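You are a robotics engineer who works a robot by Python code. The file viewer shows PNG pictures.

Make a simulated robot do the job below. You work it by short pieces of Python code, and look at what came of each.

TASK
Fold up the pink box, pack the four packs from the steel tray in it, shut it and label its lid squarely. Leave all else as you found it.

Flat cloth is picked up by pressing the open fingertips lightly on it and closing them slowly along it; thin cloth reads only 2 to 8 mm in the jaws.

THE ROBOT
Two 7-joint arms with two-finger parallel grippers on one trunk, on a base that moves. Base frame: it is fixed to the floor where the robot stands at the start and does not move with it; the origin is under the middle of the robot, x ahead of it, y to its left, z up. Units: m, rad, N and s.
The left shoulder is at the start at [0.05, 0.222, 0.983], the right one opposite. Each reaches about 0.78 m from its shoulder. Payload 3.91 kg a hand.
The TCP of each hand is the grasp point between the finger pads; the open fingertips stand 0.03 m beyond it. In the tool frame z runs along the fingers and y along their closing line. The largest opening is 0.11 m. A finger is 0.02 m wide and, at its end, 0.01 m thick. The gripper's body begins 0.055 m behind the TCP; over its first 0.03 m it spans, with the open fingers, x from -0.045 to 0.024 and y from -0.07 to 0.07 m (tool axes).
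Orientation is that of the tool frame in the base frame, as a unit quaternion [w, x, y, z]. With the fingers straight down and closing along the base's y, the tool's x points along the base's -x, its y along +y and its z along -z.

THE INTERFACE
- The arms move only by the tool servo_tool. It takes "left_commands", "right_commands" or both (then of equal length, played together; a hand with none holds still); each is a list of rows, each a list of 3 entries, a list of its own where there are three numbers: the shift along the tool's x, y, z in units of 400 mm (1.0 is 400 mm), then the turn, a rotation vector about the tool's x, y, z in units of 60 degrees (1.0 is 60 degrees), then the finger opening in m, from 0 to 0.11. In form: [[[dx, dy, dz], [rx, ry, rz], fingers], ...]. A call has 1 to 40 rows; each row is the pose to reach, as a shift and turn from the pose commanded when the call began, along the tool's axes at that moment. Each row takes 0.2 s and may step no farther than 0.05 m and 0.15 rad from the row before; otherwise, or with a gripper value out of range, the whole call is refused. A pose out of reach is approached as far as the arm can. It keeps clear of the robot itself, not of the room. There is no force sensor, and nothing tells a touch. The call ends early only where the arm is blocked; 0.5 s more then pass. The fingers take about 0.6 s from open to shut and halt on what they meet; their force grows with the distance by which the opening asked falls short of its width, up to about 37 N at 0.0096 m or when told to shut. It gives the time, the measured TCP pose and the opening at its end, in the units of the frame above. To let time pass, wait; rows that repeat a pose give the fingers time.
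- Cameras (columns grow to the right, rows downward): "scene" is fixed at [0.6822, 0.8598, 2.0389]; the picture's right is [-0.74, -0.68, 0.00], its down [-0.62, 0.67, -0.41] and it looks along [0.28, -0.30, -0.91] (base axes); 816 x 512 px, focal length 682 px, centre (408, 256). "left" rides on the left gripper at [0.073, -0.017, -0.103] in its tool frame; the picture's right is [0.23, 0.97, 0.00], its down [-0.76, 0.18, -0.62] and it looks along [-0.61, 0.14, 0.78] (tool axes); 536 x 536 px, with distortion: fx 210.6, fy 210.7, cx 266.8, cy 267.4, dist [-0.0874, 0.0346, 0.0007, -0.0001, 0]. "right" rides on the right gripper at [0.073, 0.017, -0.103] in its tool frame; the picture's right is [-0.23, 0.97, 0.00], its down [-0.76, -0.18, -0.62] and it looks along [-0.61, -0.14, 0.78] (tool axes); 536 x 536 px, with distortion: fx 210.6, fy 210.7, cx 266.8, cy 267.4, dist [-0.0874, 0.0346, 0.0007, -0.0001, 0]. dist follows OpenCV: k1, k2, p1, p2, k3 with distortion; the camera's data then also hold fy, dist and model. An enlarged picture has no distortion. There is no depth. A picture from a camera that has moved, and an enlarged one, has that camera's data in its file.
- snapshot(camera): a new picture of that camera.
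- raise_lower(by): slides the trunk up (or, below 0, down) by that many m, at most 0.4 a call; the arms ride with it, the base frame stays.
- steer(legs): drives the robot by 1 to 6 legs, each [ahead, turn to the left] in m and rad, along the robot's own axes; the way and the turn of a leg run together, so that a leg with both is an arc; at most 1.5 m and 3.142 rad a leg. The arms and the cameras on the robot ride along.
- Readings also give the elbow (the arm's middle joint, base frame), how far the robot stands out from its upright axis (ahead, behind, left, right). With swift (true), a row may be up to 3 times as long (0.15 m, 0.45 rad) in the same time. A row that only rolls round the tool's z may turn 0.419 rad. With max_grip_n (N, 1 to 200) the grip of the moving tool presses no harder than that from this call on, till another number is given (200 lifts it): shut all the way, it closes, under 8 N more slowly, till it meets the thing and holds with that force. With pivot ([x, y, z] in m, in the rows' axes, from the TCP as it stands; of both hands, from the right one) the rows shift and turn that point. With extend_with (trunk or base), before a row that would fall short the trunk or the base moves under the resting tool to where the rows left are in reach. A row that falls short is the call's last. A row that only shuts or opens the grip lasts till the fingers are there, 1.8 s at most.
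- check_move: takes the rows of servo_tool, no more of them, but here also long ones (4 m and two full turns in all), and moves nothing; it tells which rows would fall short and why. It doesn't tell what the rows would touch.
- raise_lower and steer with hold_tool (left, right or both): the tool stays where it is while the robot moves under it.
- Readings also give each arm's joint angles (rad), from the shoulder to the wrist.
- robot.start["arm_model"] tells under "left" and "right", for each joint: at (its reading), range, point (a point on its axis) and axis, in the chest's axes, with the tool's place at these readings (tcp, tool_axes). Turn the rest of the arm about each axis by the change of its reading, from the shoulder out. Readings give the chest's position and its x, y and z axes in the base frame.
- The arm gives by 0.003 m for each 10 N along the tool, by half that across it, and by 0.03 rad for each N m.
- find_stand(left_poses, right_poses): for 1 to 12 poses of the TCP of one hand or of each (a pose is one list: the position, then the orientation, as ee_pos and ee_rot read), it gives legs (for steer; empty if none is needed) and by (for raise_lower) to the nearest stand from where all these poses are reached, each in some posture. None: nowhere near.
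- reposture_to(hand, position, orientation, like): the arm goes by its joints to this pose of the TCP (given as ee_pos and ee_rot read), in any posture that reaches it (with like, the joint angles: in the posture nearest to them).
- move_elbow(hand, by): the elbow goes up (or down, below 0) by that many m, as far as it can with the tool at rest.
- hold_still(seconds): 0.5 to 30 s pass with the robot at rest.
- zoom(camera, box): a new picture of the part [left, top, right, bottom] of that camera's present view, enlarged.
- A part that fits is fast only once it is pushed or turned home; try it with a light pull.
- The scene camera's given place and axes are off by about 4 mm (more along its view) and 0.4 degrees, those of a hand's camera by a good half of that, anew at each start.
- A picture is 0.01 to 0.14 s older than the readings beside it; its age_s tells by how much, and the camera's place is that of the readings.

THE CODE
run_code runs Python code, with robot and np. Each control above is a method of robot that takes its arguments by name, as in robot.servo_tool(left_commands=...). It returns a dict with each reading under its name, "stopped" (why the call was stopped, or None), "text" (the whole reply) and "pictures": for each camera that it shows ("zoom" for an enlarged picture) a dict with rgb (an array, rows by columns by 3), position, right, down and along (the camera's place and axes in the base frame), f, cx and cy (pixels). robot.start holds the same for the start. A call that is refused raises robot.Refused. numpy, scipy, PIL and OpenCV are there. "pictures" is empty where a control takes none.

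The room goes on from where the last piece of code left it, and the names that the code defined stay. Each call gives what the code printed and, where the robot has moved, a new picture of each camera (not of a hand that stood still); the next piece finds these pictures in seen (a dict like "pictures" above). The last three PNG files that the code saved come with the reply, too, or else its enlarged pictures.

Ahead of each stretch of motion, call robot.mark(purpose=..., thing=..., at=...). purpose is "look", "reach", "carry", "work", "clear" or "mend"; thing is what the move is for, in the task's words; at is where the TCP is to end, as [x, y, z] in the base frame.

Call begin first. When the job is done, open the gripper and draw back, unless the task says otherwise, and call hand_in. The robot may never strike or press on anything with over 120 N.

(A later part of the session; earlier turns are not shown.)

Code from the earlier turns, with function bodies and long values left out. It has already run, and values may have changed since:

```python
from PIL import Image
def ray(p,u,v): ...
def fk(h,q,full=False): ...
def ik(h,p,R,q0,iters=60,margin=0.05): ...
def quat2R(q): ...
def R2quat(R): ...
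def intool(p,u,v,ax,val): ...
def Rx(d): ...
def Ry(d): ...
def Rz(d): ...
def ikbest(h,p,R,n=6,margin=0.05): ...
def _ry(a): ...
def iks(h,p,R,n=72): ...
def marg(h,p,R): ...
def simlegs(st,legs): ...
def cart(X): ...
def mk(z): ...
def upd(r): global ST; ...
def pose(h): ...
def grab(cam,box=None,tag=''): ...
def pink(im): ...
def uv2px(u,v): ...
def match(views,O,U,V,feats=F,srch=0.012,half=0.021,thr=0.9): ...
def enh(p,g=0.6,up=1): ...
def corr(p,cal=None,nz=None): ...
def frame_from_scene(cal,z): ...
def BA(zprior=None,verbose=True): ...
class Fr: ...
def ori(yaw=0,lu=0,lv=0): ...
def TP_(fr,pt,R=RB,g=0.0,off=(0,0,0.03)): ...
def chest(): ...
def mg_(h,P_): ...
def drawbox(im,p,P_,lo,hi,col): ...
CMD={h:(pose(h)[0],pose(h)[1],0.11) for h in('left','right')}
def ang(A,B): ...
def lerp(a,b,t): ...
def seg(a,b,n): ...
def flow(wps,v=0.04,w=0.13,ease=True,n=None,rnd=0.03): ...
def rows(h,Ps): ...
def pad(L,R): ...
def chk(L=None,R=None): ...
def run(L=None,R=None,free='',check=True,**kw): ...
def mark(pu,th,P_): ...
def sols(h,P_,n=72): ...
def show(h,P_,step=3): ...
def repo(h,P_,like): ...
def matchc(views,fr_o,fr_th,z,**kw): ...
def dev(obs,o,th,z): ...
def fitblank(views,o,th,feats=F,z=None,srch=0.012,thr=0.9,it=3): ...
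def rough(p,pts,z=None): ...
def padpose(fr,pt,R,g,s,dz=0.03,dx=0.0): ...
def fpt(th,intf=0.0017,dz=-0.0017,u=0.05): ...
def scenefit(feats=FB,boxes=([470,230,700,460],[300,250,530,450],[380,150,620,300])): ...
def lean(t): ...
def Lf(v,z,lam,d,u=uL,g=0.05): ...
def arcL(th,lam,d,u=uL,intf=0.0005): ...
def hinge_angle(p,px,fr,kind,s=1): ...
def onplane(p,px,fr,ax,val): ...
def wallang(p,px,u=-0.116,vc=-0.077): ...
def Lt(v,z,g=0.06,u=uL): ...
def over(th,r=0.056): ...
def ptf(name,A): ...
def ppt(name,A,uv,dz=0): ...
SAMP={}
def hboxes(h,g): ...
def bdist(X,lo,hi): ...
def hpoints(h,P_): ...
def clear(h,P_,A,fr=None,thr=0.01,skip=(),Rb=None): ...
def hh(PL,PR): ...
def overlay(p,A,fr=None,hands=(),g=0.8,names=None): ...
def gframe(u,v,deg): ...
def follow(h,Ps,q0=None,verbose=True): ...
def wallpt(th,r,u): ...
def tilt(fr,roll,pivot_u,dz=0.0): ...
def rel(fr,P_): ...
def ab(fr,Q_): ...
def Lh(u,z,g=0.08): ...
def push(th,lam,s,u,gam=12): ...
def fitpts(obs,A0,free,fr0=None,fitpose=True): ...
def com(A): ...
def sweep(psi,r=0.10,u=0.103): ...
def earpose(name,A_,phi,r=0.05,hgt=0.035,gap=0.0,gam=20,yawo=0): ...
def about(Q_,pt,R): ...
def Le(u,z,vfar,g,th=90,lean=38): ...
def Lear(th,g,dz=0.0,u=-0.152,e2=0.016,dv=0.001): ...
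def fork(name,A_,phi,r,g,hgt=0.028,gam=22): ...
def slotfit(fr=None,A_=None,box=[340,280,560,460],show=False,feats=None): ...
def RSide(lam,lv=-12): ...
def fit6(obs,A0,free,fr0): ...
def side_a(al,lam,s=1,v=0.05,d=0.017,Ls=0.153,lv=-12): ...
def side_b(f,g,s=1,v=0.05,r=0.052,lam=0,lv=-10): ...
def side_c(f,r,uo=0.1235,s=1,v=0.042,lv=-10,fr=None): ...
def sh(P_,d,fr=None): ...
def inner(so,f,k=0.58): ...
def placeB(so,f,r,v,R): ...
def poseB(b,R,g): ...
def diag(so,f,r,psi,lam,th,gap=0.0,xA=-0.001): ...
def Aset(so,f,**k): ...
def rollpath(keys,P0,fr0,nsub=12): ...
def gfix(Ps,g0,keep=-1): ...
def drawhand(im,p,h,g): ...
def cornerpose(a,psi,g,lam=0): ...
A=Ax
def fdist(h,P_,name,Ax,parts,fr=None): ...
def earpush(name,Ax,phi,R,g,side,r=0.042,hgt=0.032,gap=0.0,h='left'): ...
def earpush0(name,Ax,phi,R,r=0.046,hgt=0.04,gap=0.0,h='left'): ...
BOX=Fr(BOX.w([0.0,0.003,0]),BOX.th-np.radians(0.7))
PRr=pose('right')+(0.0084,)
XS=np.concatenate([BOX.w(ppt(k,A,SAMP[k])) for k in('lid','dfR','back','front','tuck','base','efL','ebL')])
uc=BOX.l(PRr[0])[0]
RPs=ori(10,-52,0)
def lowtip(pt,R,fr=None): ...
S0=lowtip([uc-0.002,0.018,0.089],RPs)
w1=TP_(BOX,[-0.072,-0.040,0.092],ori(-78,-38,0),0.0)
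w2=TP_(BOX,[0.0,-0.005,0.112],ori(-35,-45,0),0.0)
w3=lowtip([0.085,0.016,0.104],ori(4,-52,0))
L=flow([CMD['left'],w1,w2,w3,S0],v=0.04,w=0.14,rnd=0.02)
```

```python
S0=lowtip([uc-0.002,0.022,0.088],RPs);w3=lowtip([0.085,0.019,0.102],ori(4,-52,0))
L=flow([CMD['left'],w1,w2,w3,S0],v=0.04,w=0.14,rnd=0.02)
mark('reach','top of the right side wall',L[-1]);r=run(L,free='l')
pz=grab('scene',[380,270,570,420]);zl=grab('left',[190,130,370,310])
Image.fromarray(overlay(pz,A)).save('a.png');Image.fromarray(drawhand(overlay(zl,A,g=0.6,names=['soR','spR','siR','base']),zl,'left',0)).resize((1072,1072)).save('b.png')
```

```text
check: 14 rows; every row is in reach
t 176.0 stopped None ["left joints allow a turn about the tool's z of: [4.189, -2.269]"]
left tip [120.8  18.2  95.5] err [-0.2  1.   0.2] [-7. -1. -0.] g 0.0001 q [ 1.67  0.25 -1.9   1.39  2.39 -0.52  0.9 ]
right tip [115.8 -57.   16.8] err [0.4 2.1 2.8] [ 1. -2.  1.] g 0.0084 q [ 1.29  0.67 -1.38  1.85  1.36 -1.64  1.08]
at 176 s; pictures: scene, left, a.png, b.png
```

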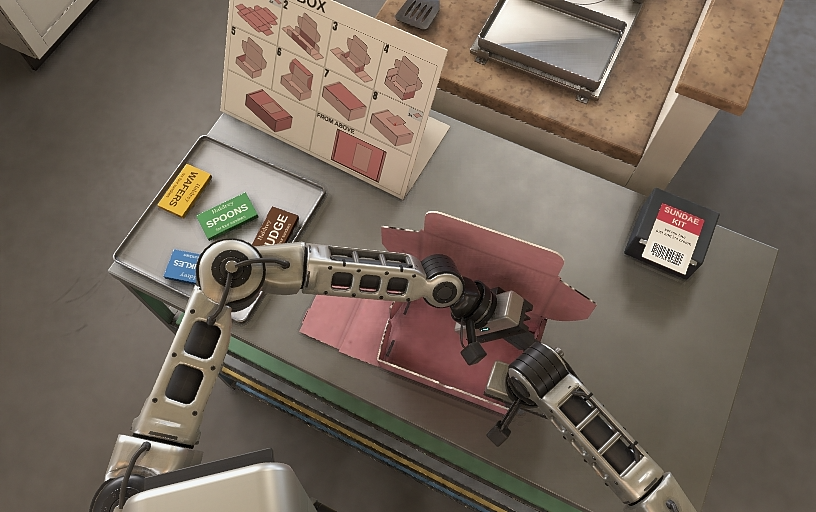

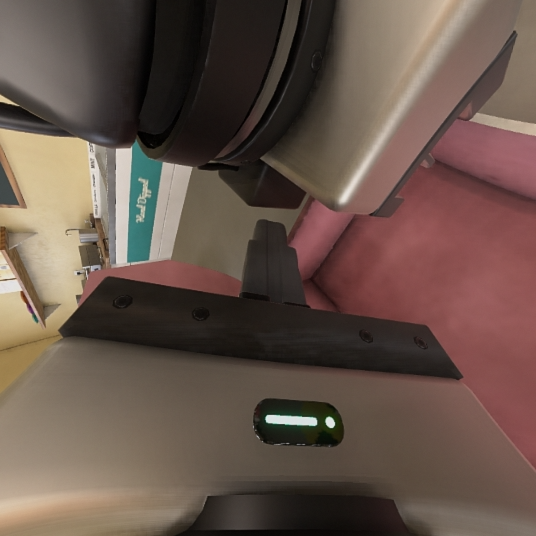

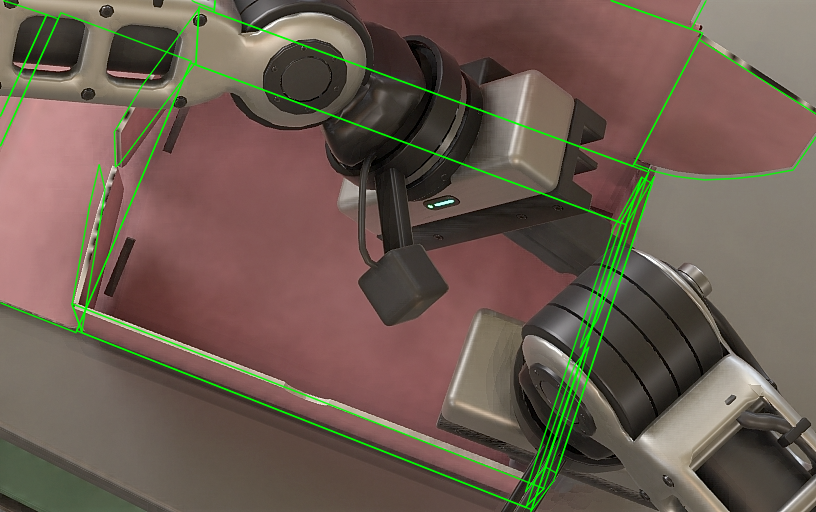

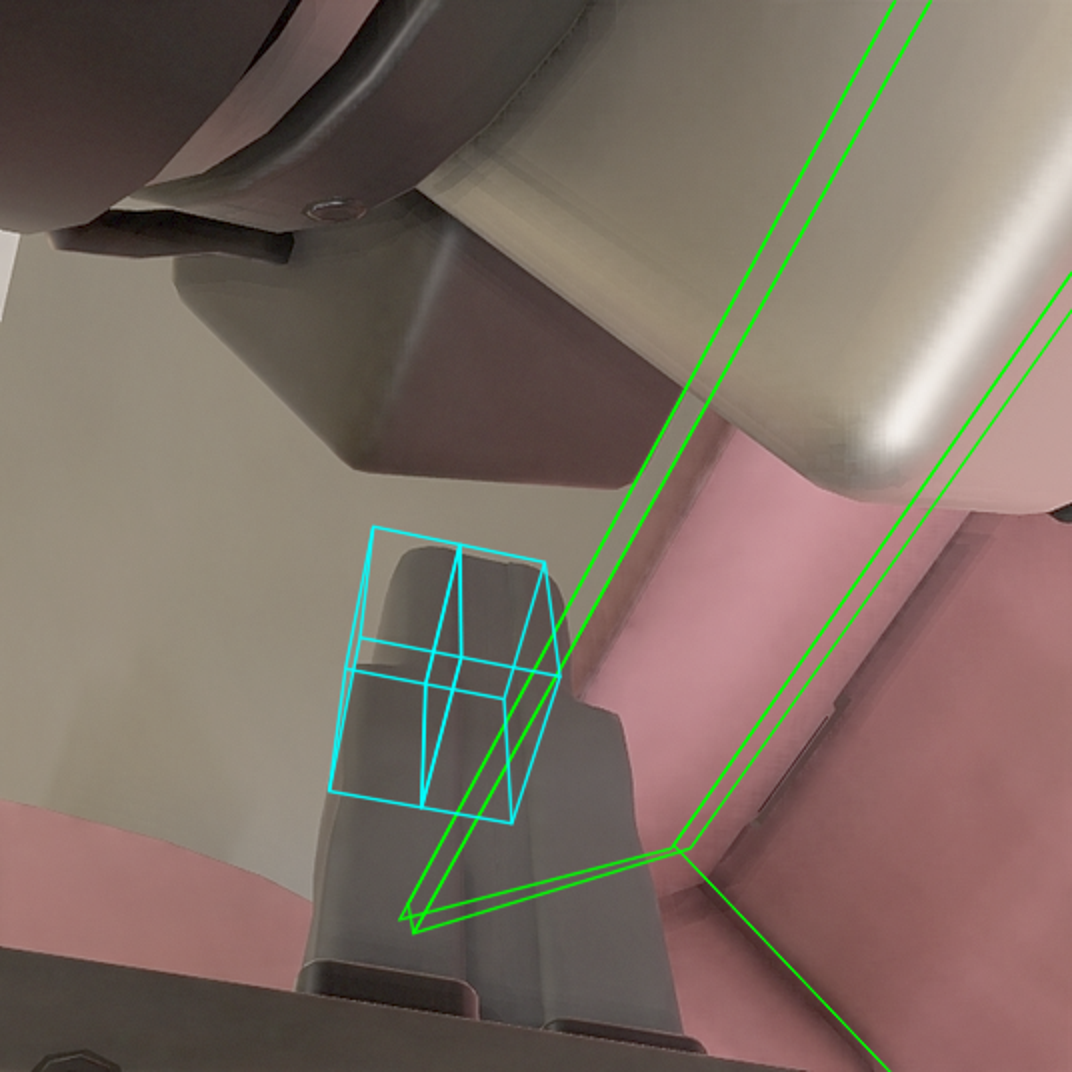

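```python
L=[lowtip([uc-0.0025,0.022,z],RPs) for z in (0.081,0.076,0.072,0.069,0.069)]
R=[(CMD['right'][0],CMD['right'][1],0.0068)]
mark('work','top of the right side wall',L[-1]);r=run(L,R,free='')
zl=grab('left',[250,170,370,290]);z2=grab('right',[225,185,305,290])
Image.fromarray(enh(zl,0.55,2)).save('a.png');Image.fromarray(enh(z2,0.55,2)).save('b.png')
```

```text
check: 5 rows; every row is in reach
t 177.2 stopped None ["left joints allow a turn about the tool's z of: [4.014, -2.443]", "right joints allow a turn about the tool's z of: [1.92, -4.014]"]
left tip [121.2  18.8  84.2] err [0.4 1.5 7.5] [  0. -16.  -1.] g 0.0001 q [ 1.63  0.25 -1.89  1.38  2.38 -0.5   0.87]
right tip [115.9 -57.   16.7] err [0.8 2.1 2.7] [1. 8. 2.] g 0.0092 q [ 1.29  0.67 -1.38  1.85  1.37 -1.64  1.07]
at 177 s; pictures: scene, left, a.png, b.png
```

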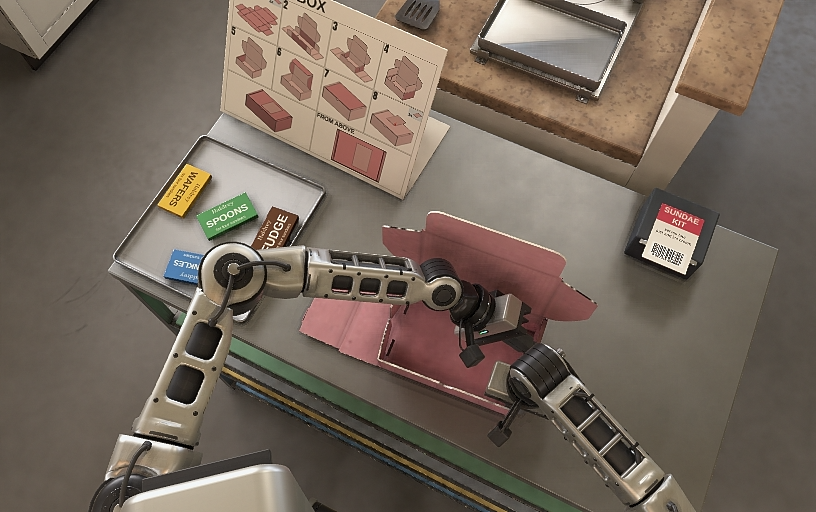

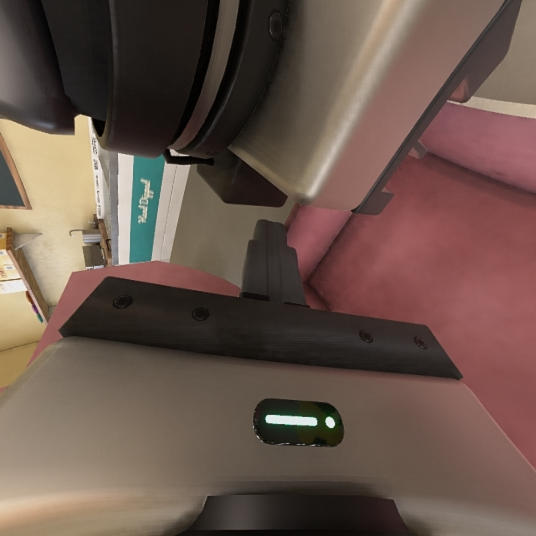

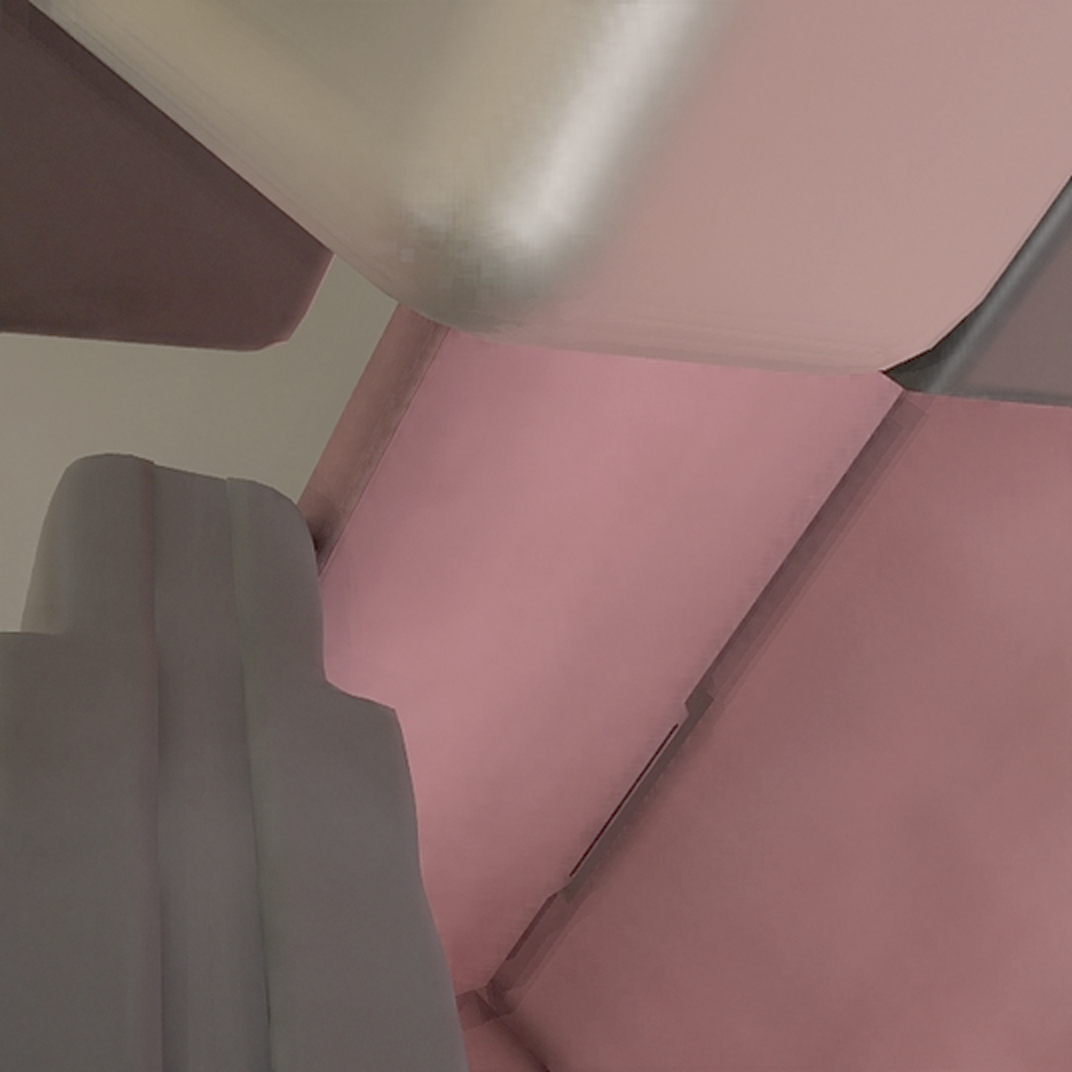

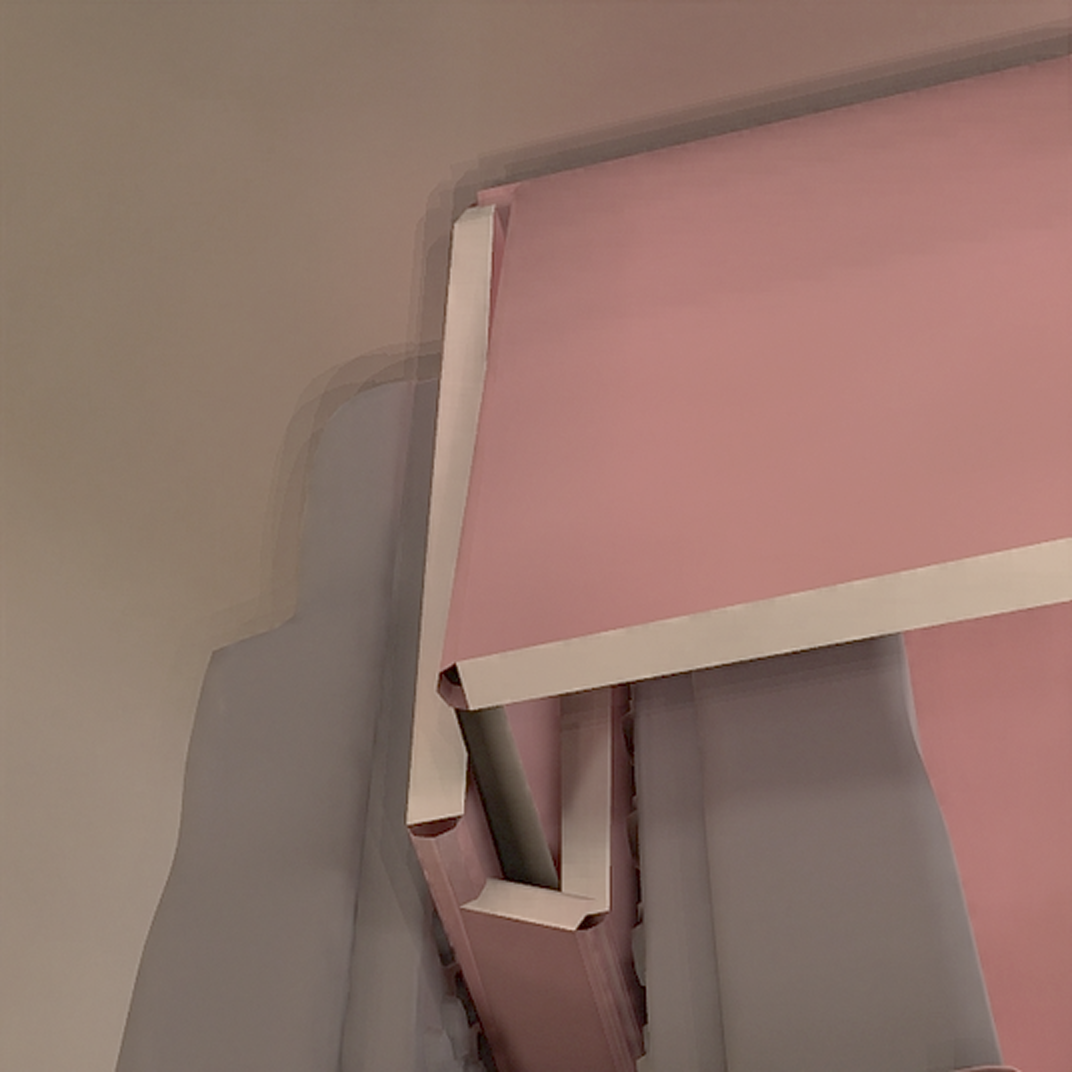

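```python
RP2=ori(4,-64,0)
def backpress(pt,R,side=1,dz=0.018): return TP_(BOX,pt,R,0.0,off=(0,side*0.0100,dz))
for v in(0.018,0.024,0.03):
    P_=backpress([uc-0.0035,v,0.0805],RP2);P2=backpress([uc-0.0035,v,0.0765],RP2)
    print(v,clear('left',P_,A,thr=0.02),hh(P_,PRr),hh(P2,PRr),round(mg_('left',P_),2))
print(BOX.l(CMD['left'][0]+CMD['left'][1][:,2]*.03),BOX.l(P_[0]+P_[1][:,2]*.03))
```

```text
0.018 ['lid/motor:17', 'ebR/tip+:5', 'ebR/tip-:15', 'soR/tip+:-1', 'soR/tip-:10', 'spR/tip+:-1', 'spR/fin+:14', 'spR/tip-:10', 'spR/fin-:18', 'siR/tip+:-1', 'siR/fin+:14', 'siR/tip-:10', 'siR/fin-:18'] 15 15 0.72
0.024 ['lid/motor:11', 'lid/wrist:16', 'tuck/wrist:19', 'ebR/tip+:5', 'ebR/tip-:15', 'soR/tip+:-1', 'soR/tip-:10', 'spR/tip+:-1', 'spR/fin+:14', 'spR/tip-:10', 'spR/fin-:18', 'siR/tip+:-1', 'siR/fin+:14', 'siR/tip-:10', 'siR/fin-:18', 'dfL/wrist:20'] 21 21 0.7
0.03 ['lid/motor:5', 'lid/wrist:10', 'tuck/wrist:13', 'ebR/tip+:4', 'ebR/tip-:15', 'soR/tip+:-1', 'soR/tip-:10', 'spR/tip+:-1', 'spR/fin+:14', 'spR/tip-:10', 'spR/fin-:18', 'siR/tip+:-1', 'siR/fin+:14', 'siR/tip-:10', 'siR/fin-:18', 'dfL/wrist:14'] 26 26 0.69
[0.12053647 0.01732331 0.07635257] [0.12742775 0.03069756 0.08420559]
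at 177 s; pictures: none, as the robot has not moved
```

```python
L=[lowtip([uc-du,0.022,z],RPs) for du,z in ((0.003,0.081),(0.0068,0.082),(0.0068,0.076),(0.0066,0.071),(0.0064,0.067),(0.0064,0.067))]
mark('work','top of the right side wall',L[-1]);r=run(L,free='')
zl=grab('left',[250,170,370,290]);z2=grab('right',[225,185,305,290])
Image.fromarray(enh(zl,0.55,2)).save('a.png');Image.fromarray(enh(z2,0.55,2)).save('b.png')
```

```text
check: 6 rows; every row is in reach
t 178.6 stopped None ["left joints allow a turn about the tool's z of: [4.014, -2.443]"]
left tip [115.6  20.1  82.1] err [-1.3  2.7  7.4] [  6. -15.  -4.] g 0.0001 q [ 1.66  0.26 -1.92  1.39  2.43 -0.49  0.84]
right tip [115.9 -56.9  16.7] err [0.8 2.1 2.7] [ 3.  7. -1.] g 0.0092 q [ 1.3   0.67 -1.38  1.86  1.38 -1.65  1.07]
at 179 s; pictures: scene, left, a.png, b.png
```

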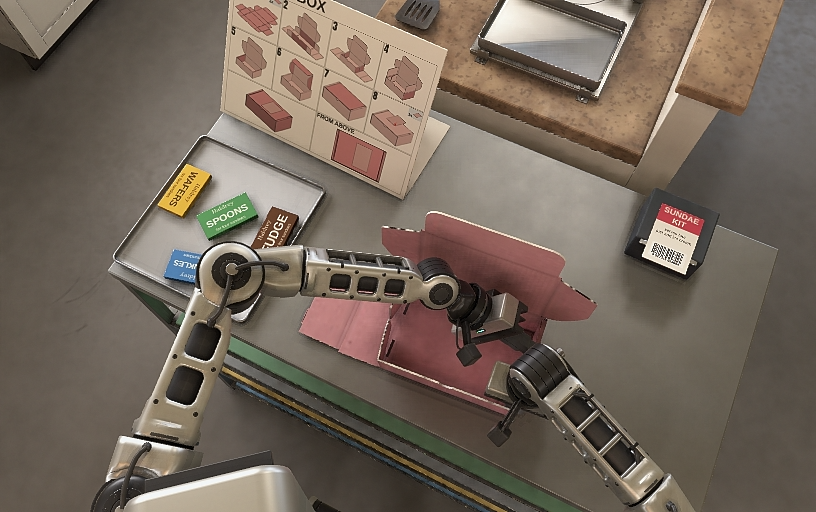

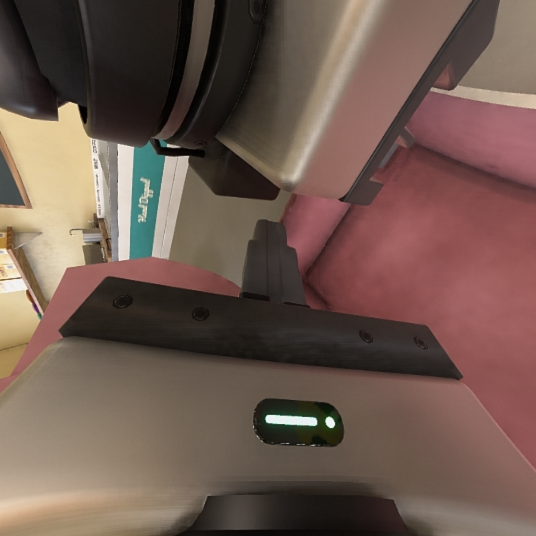

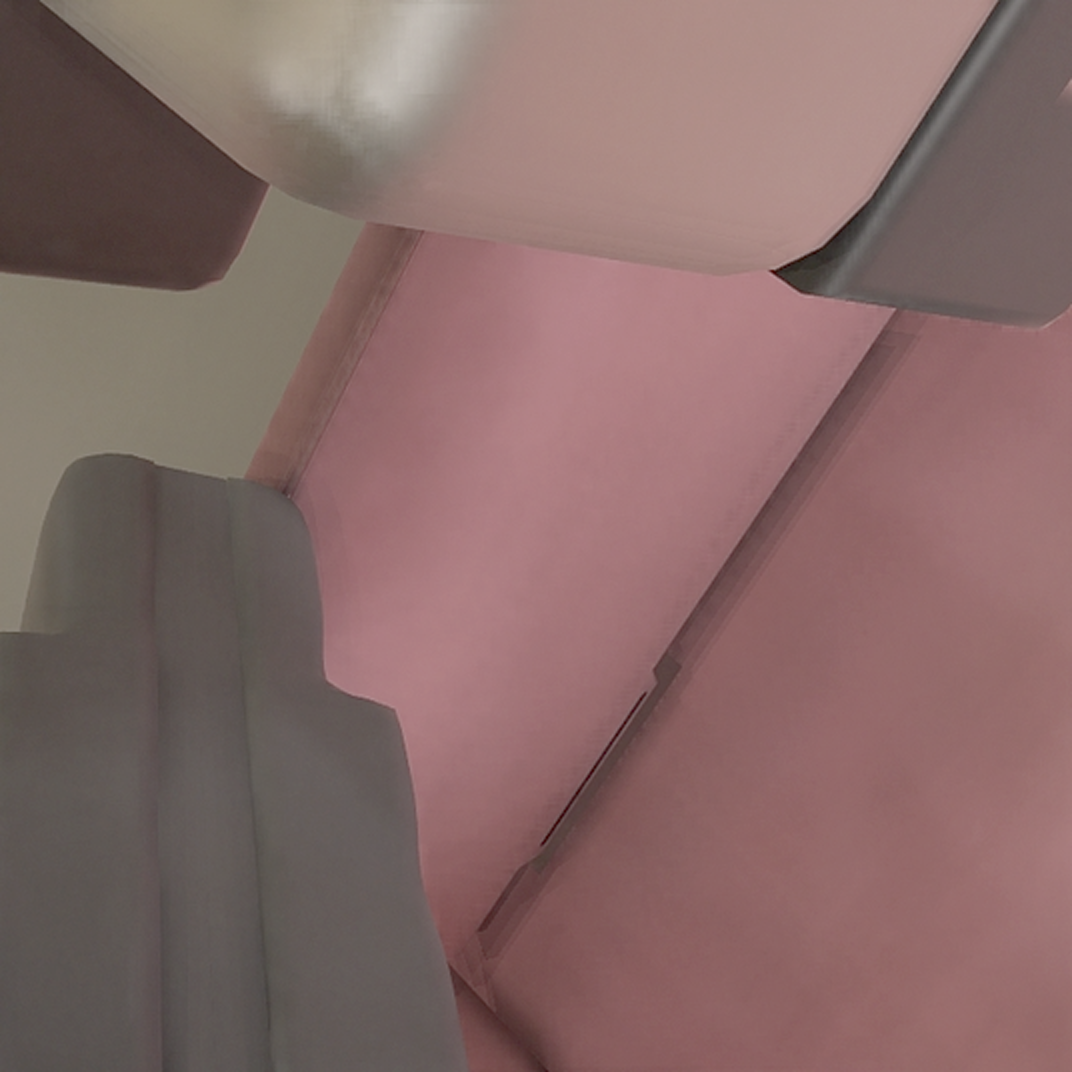

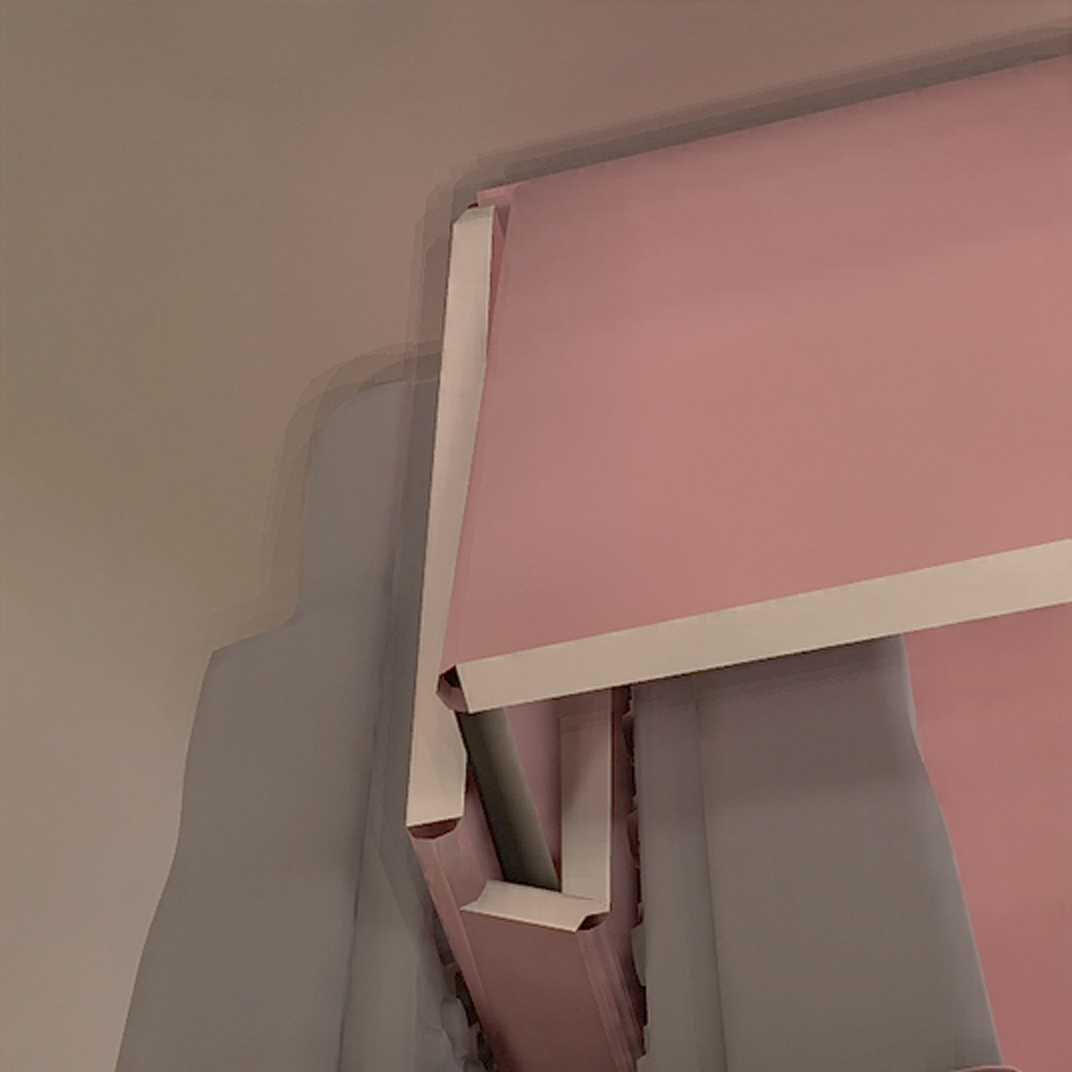

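```python
def onv(p,px,v,fr=None,ax=1):
    fr=fr or BOX;o,d=ray(corr(p),*px);o=fr.l(o);d=d@fr.R;return o+d*(v-o[ax])/d[ax]
for n,px,v in [('outer top out',(407,826),-.078),('outer top in',(463,817),-.078),('outer bot out',(454,222),-.078),('outer bot in',(494,210),-.078),('spine a',(462,908),-.0742),('spine b',(487,880),-.0742),('spine c',(592,900),-.0742),('spine d',(576,930),-.0742),('inner top in',(610,911),-.0742),('inner top out',(562,897),-.0742)]:
    print(n,(onv(z2,(px[0]/2,px[1]/2),v)*1000).round(1))
for n,px in [('front top out',(457,662)),('front top in',(471,711)),('outer top',(407,826))]: print(n,(onv(z2,(px[0]/2,px[1]/2),0.0745,ax=2)*1000).round(1))
zt=grab('left',[296,232,341,292]);Image.fromarray(enh(zt,0.5,2)).save('a.png')
zf=grab('left',[375,110,435,170]);Image.fromarray(enh(zf,0.5,2)).save('b.png')
zs=grab('scene',[295,280,365,350]);Image.fromarray(enh(zs,0.6,1)).save('c.png')
```

```text
outer top out [120.  -78.   78.4]
outer top in [117.5 -78.   78.5]
outer bot out [119.7 -78.   14.1]
outer bot in [117.  -78.   13.5]
spine a [118.5 -74.2  79.9]
spine b [117.4 -74.2  78.3]
spine c [112.8 -74.2  80.9]
spine d [113.5 -74.2  82.6]
inner top in [112.  -74.2  81.8]
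inner top out [114.1 -74.2  80.3]
front top out [116.6 -83.2  74.5]
front top in [116.6 -80.6  74.5]
outer top [121.  -75.   74.5]
at 179 s; pictures: a.png, b.png, c.png
```

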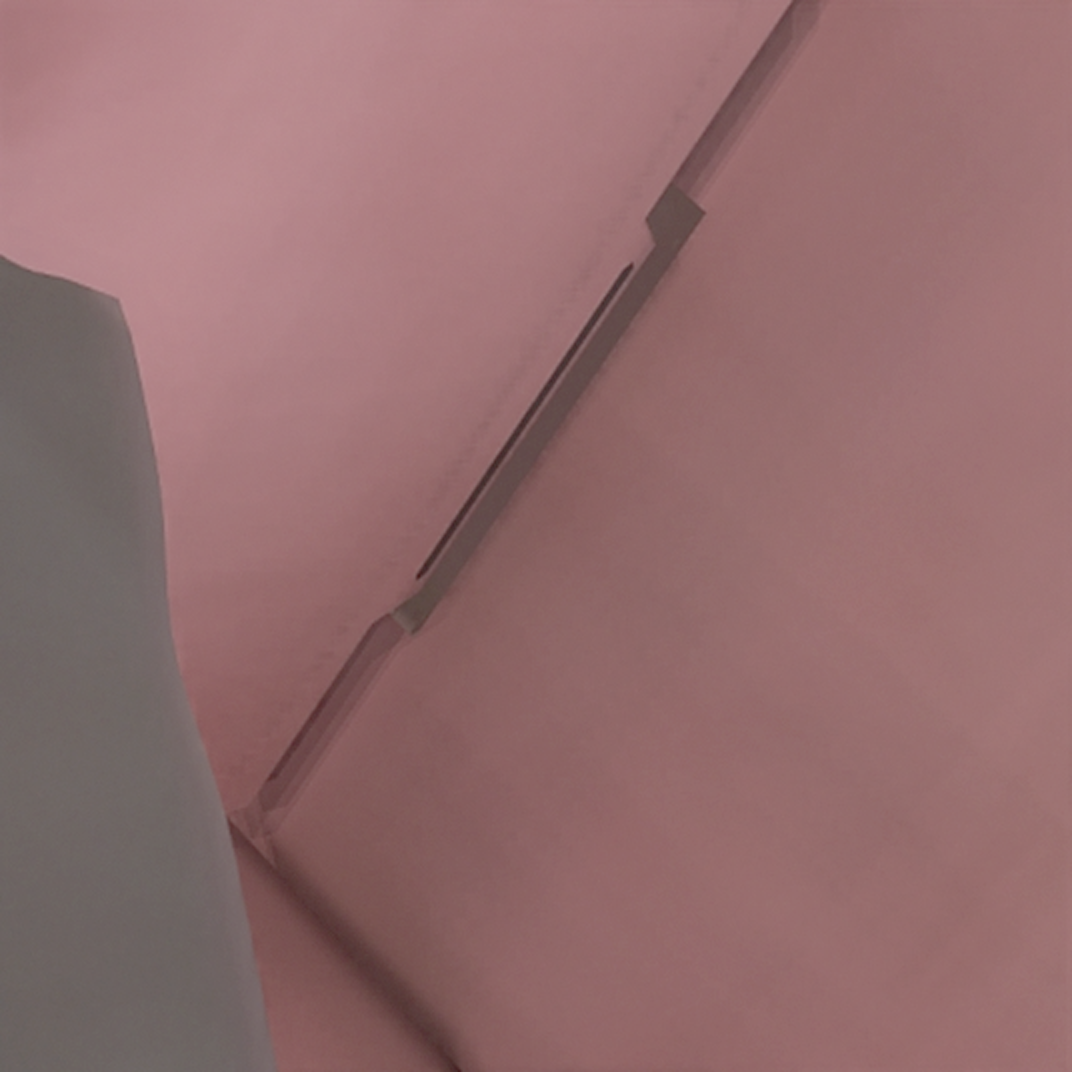

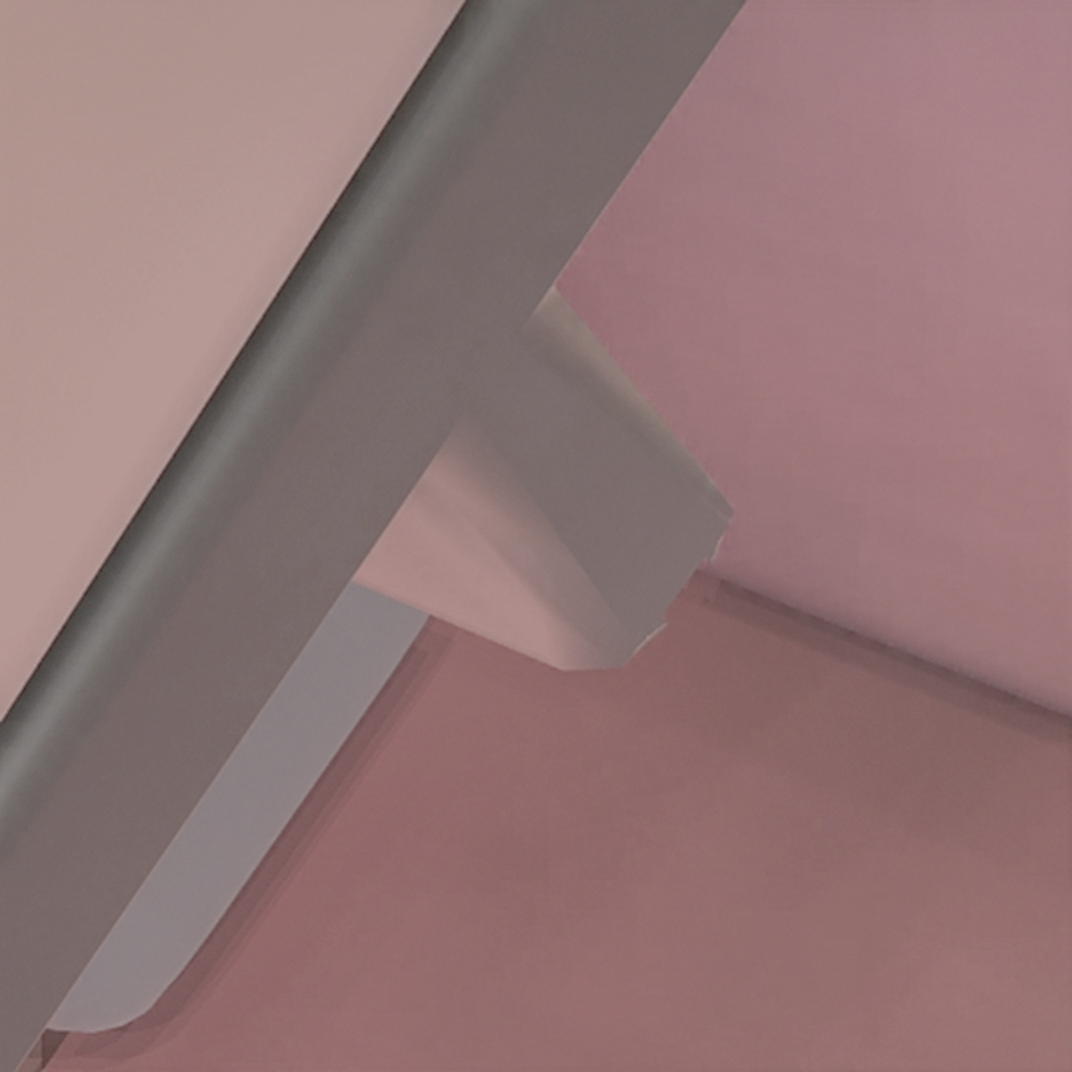

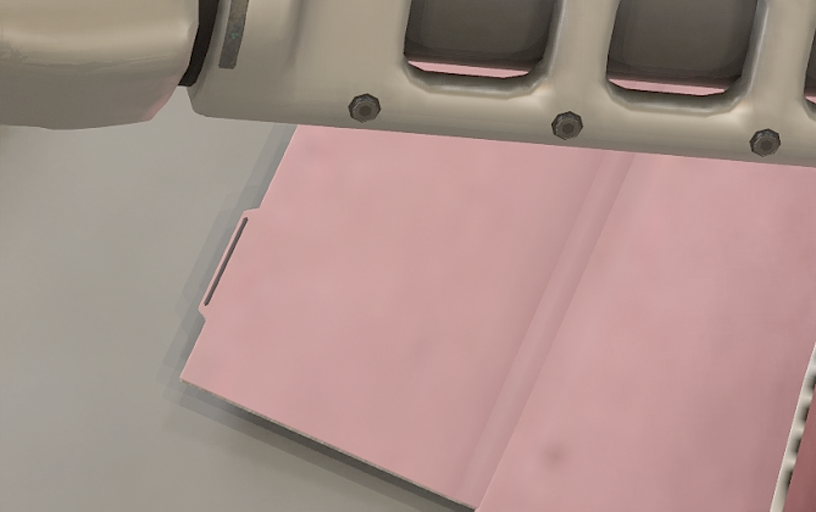

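```python
L=[lowtip([uc-0.0064,0.022,z],RPs) for z in (0.078,0.088,0.090,0.090)]
p_,Rm,_=CMD['right'];Rh=(p_.copy(),Rm,0.0)
R=[(p_,Rm,0.0068)]+[sh((p_,Rm,0.019),[-0.002,0.001,0.002])]*3
mark('work','tabs of the right side wall',R[-1]);r=run(L,R,free='')
zl=grab('left',[250,170,370,290]);z2=grab('right',[225,185,305,290])
Image.fromarray(enh(zl,0.55,2)).save('a.png');Image.fromarray(enh(z2,0.55,2)).save('b.png')
```

```text
check: 4 rows; every row is in reach
t 180.1 stopped None ["left joints allow a turn about the tool's z of: [4.189, -2.269]", "right joints allow a turn about the tool's z of: [1.92, -4.014]"]
left tip [116.6  18.3  96. ] err [-0.1  1.1 -1.4] [-3. -1. -2.] g 0.0001 q [ 1.7   0.26 -1.92  1.4   2.43 -0.52  0.88]
right tip [112.8 -59.   15.8] err [-0.4 -0.8 -0.2] [-4.  2.  2.] g 0.0192 q [ 1.3   0.66 -1.38  1.86  1.38 -1.65  1.08]
at 180 s; pictures: scene, right, left, a.png, b.png
```

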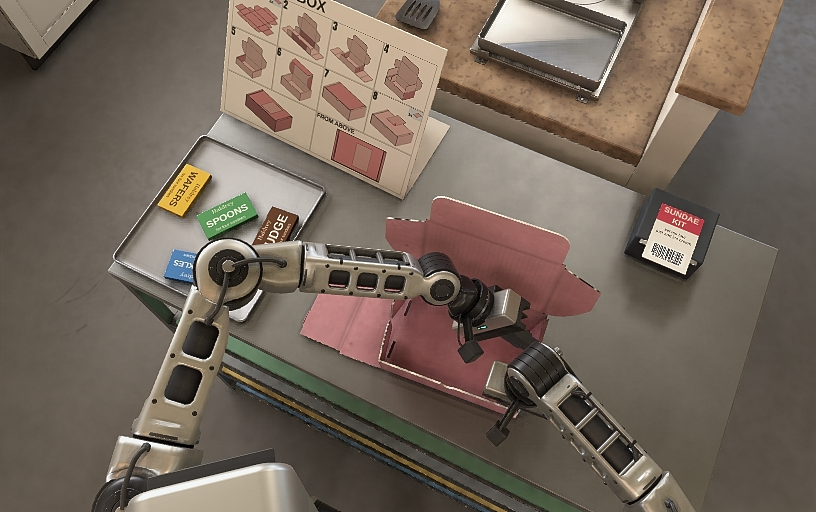

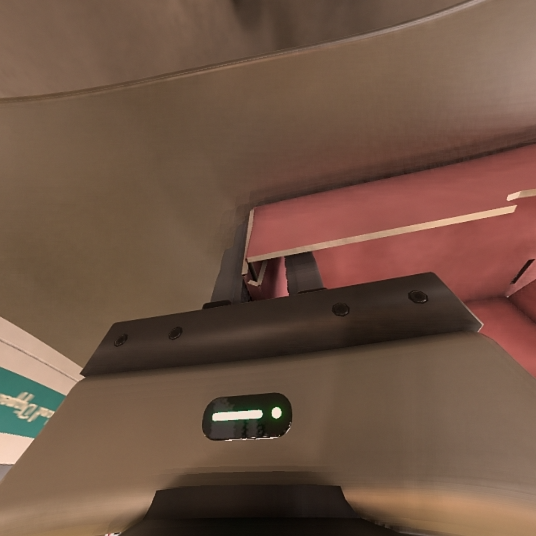

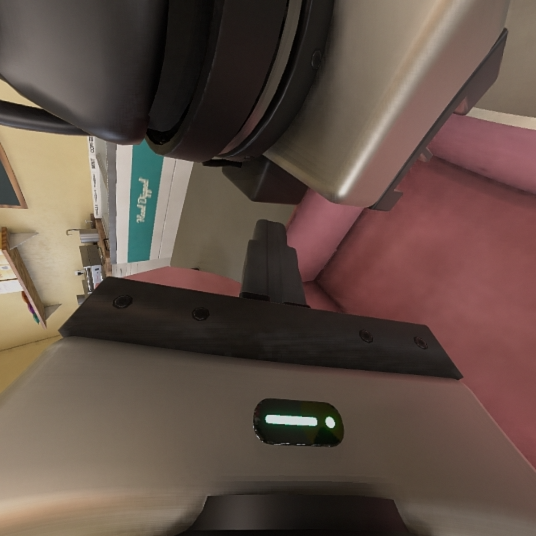

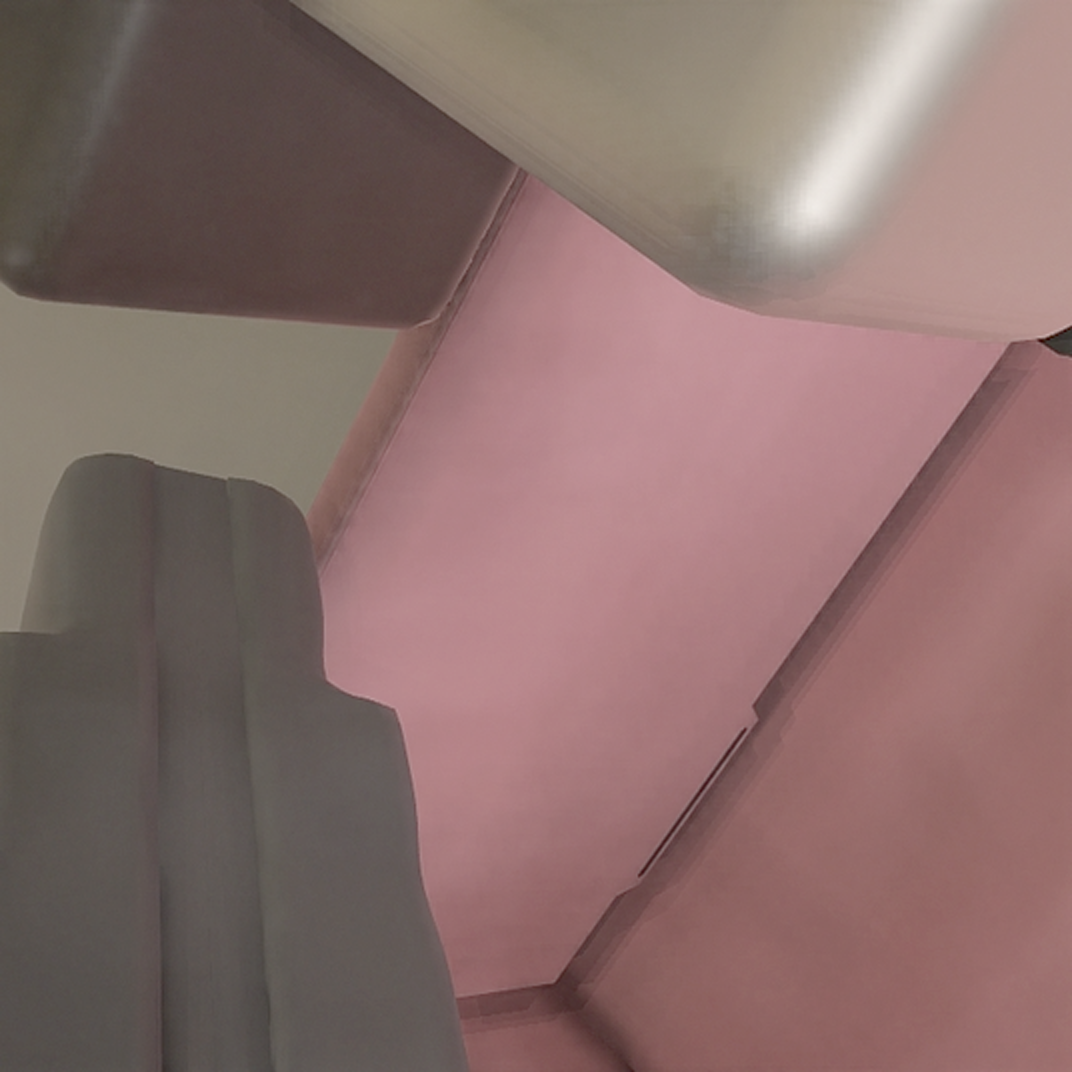

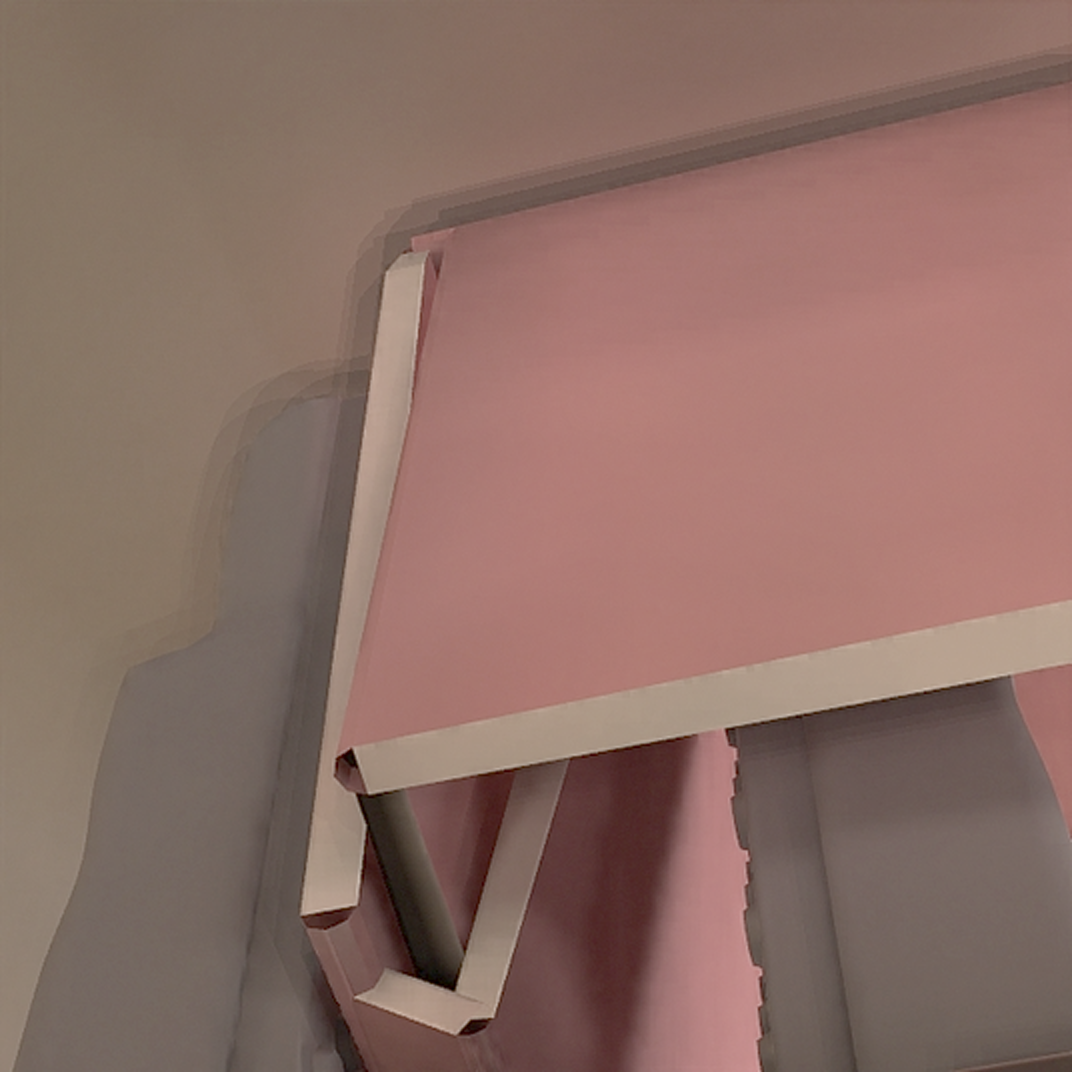

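```python
p_,Rm,_=CMD['right']
R=[sh((p_,Rm,0.013),[0.0015,0,0])]+[sh((p_,Rm,0.0084),[0.003,0,0])]*2
L=[lowtip([uc-0.005,0.022,z],RPs) for z in (0.089,0.087,0.084,0.078,0.073,0.068,0.064,0.064,0.064)]
mark('work','tabs of the right side wall',L[-1]);r=run(L,R,free='')
zl=grab('left',[250,170,370,290]);z2=grab('right',[225,185,305,290])
Image.fromarray(enh(zl,0.55,2)).save('a.png');Image.fromarray(enh(z2,0.55,2)).save('b.png')
```

```text
check: 9 rows; every row is in reach
t 182.0 stopped None ["left joints allow a turn about the tool's z of: [4.014, -2.443]", "right joints allow a turn about the tool's z of: [1.92, -4.014]"]
left tip [118.2  18.1  83.1] err [-0.2  0.7 11.3] [  6. -19.  -2.] g 0.0001 q [ 1.65  0.26 -1.9   1.4   2.41 -0.49  0.85]
right tip [117.1 -59.4  15.9] err [ 0.8 -1.2 -0.1] [-1.  2.  1.] g 0.0092 q [ 1.3   0.67 -1.38  1.86  1.38 -1.65  1.07]
at 182 s; pictures: scene, right, left, a.png, b.png
```

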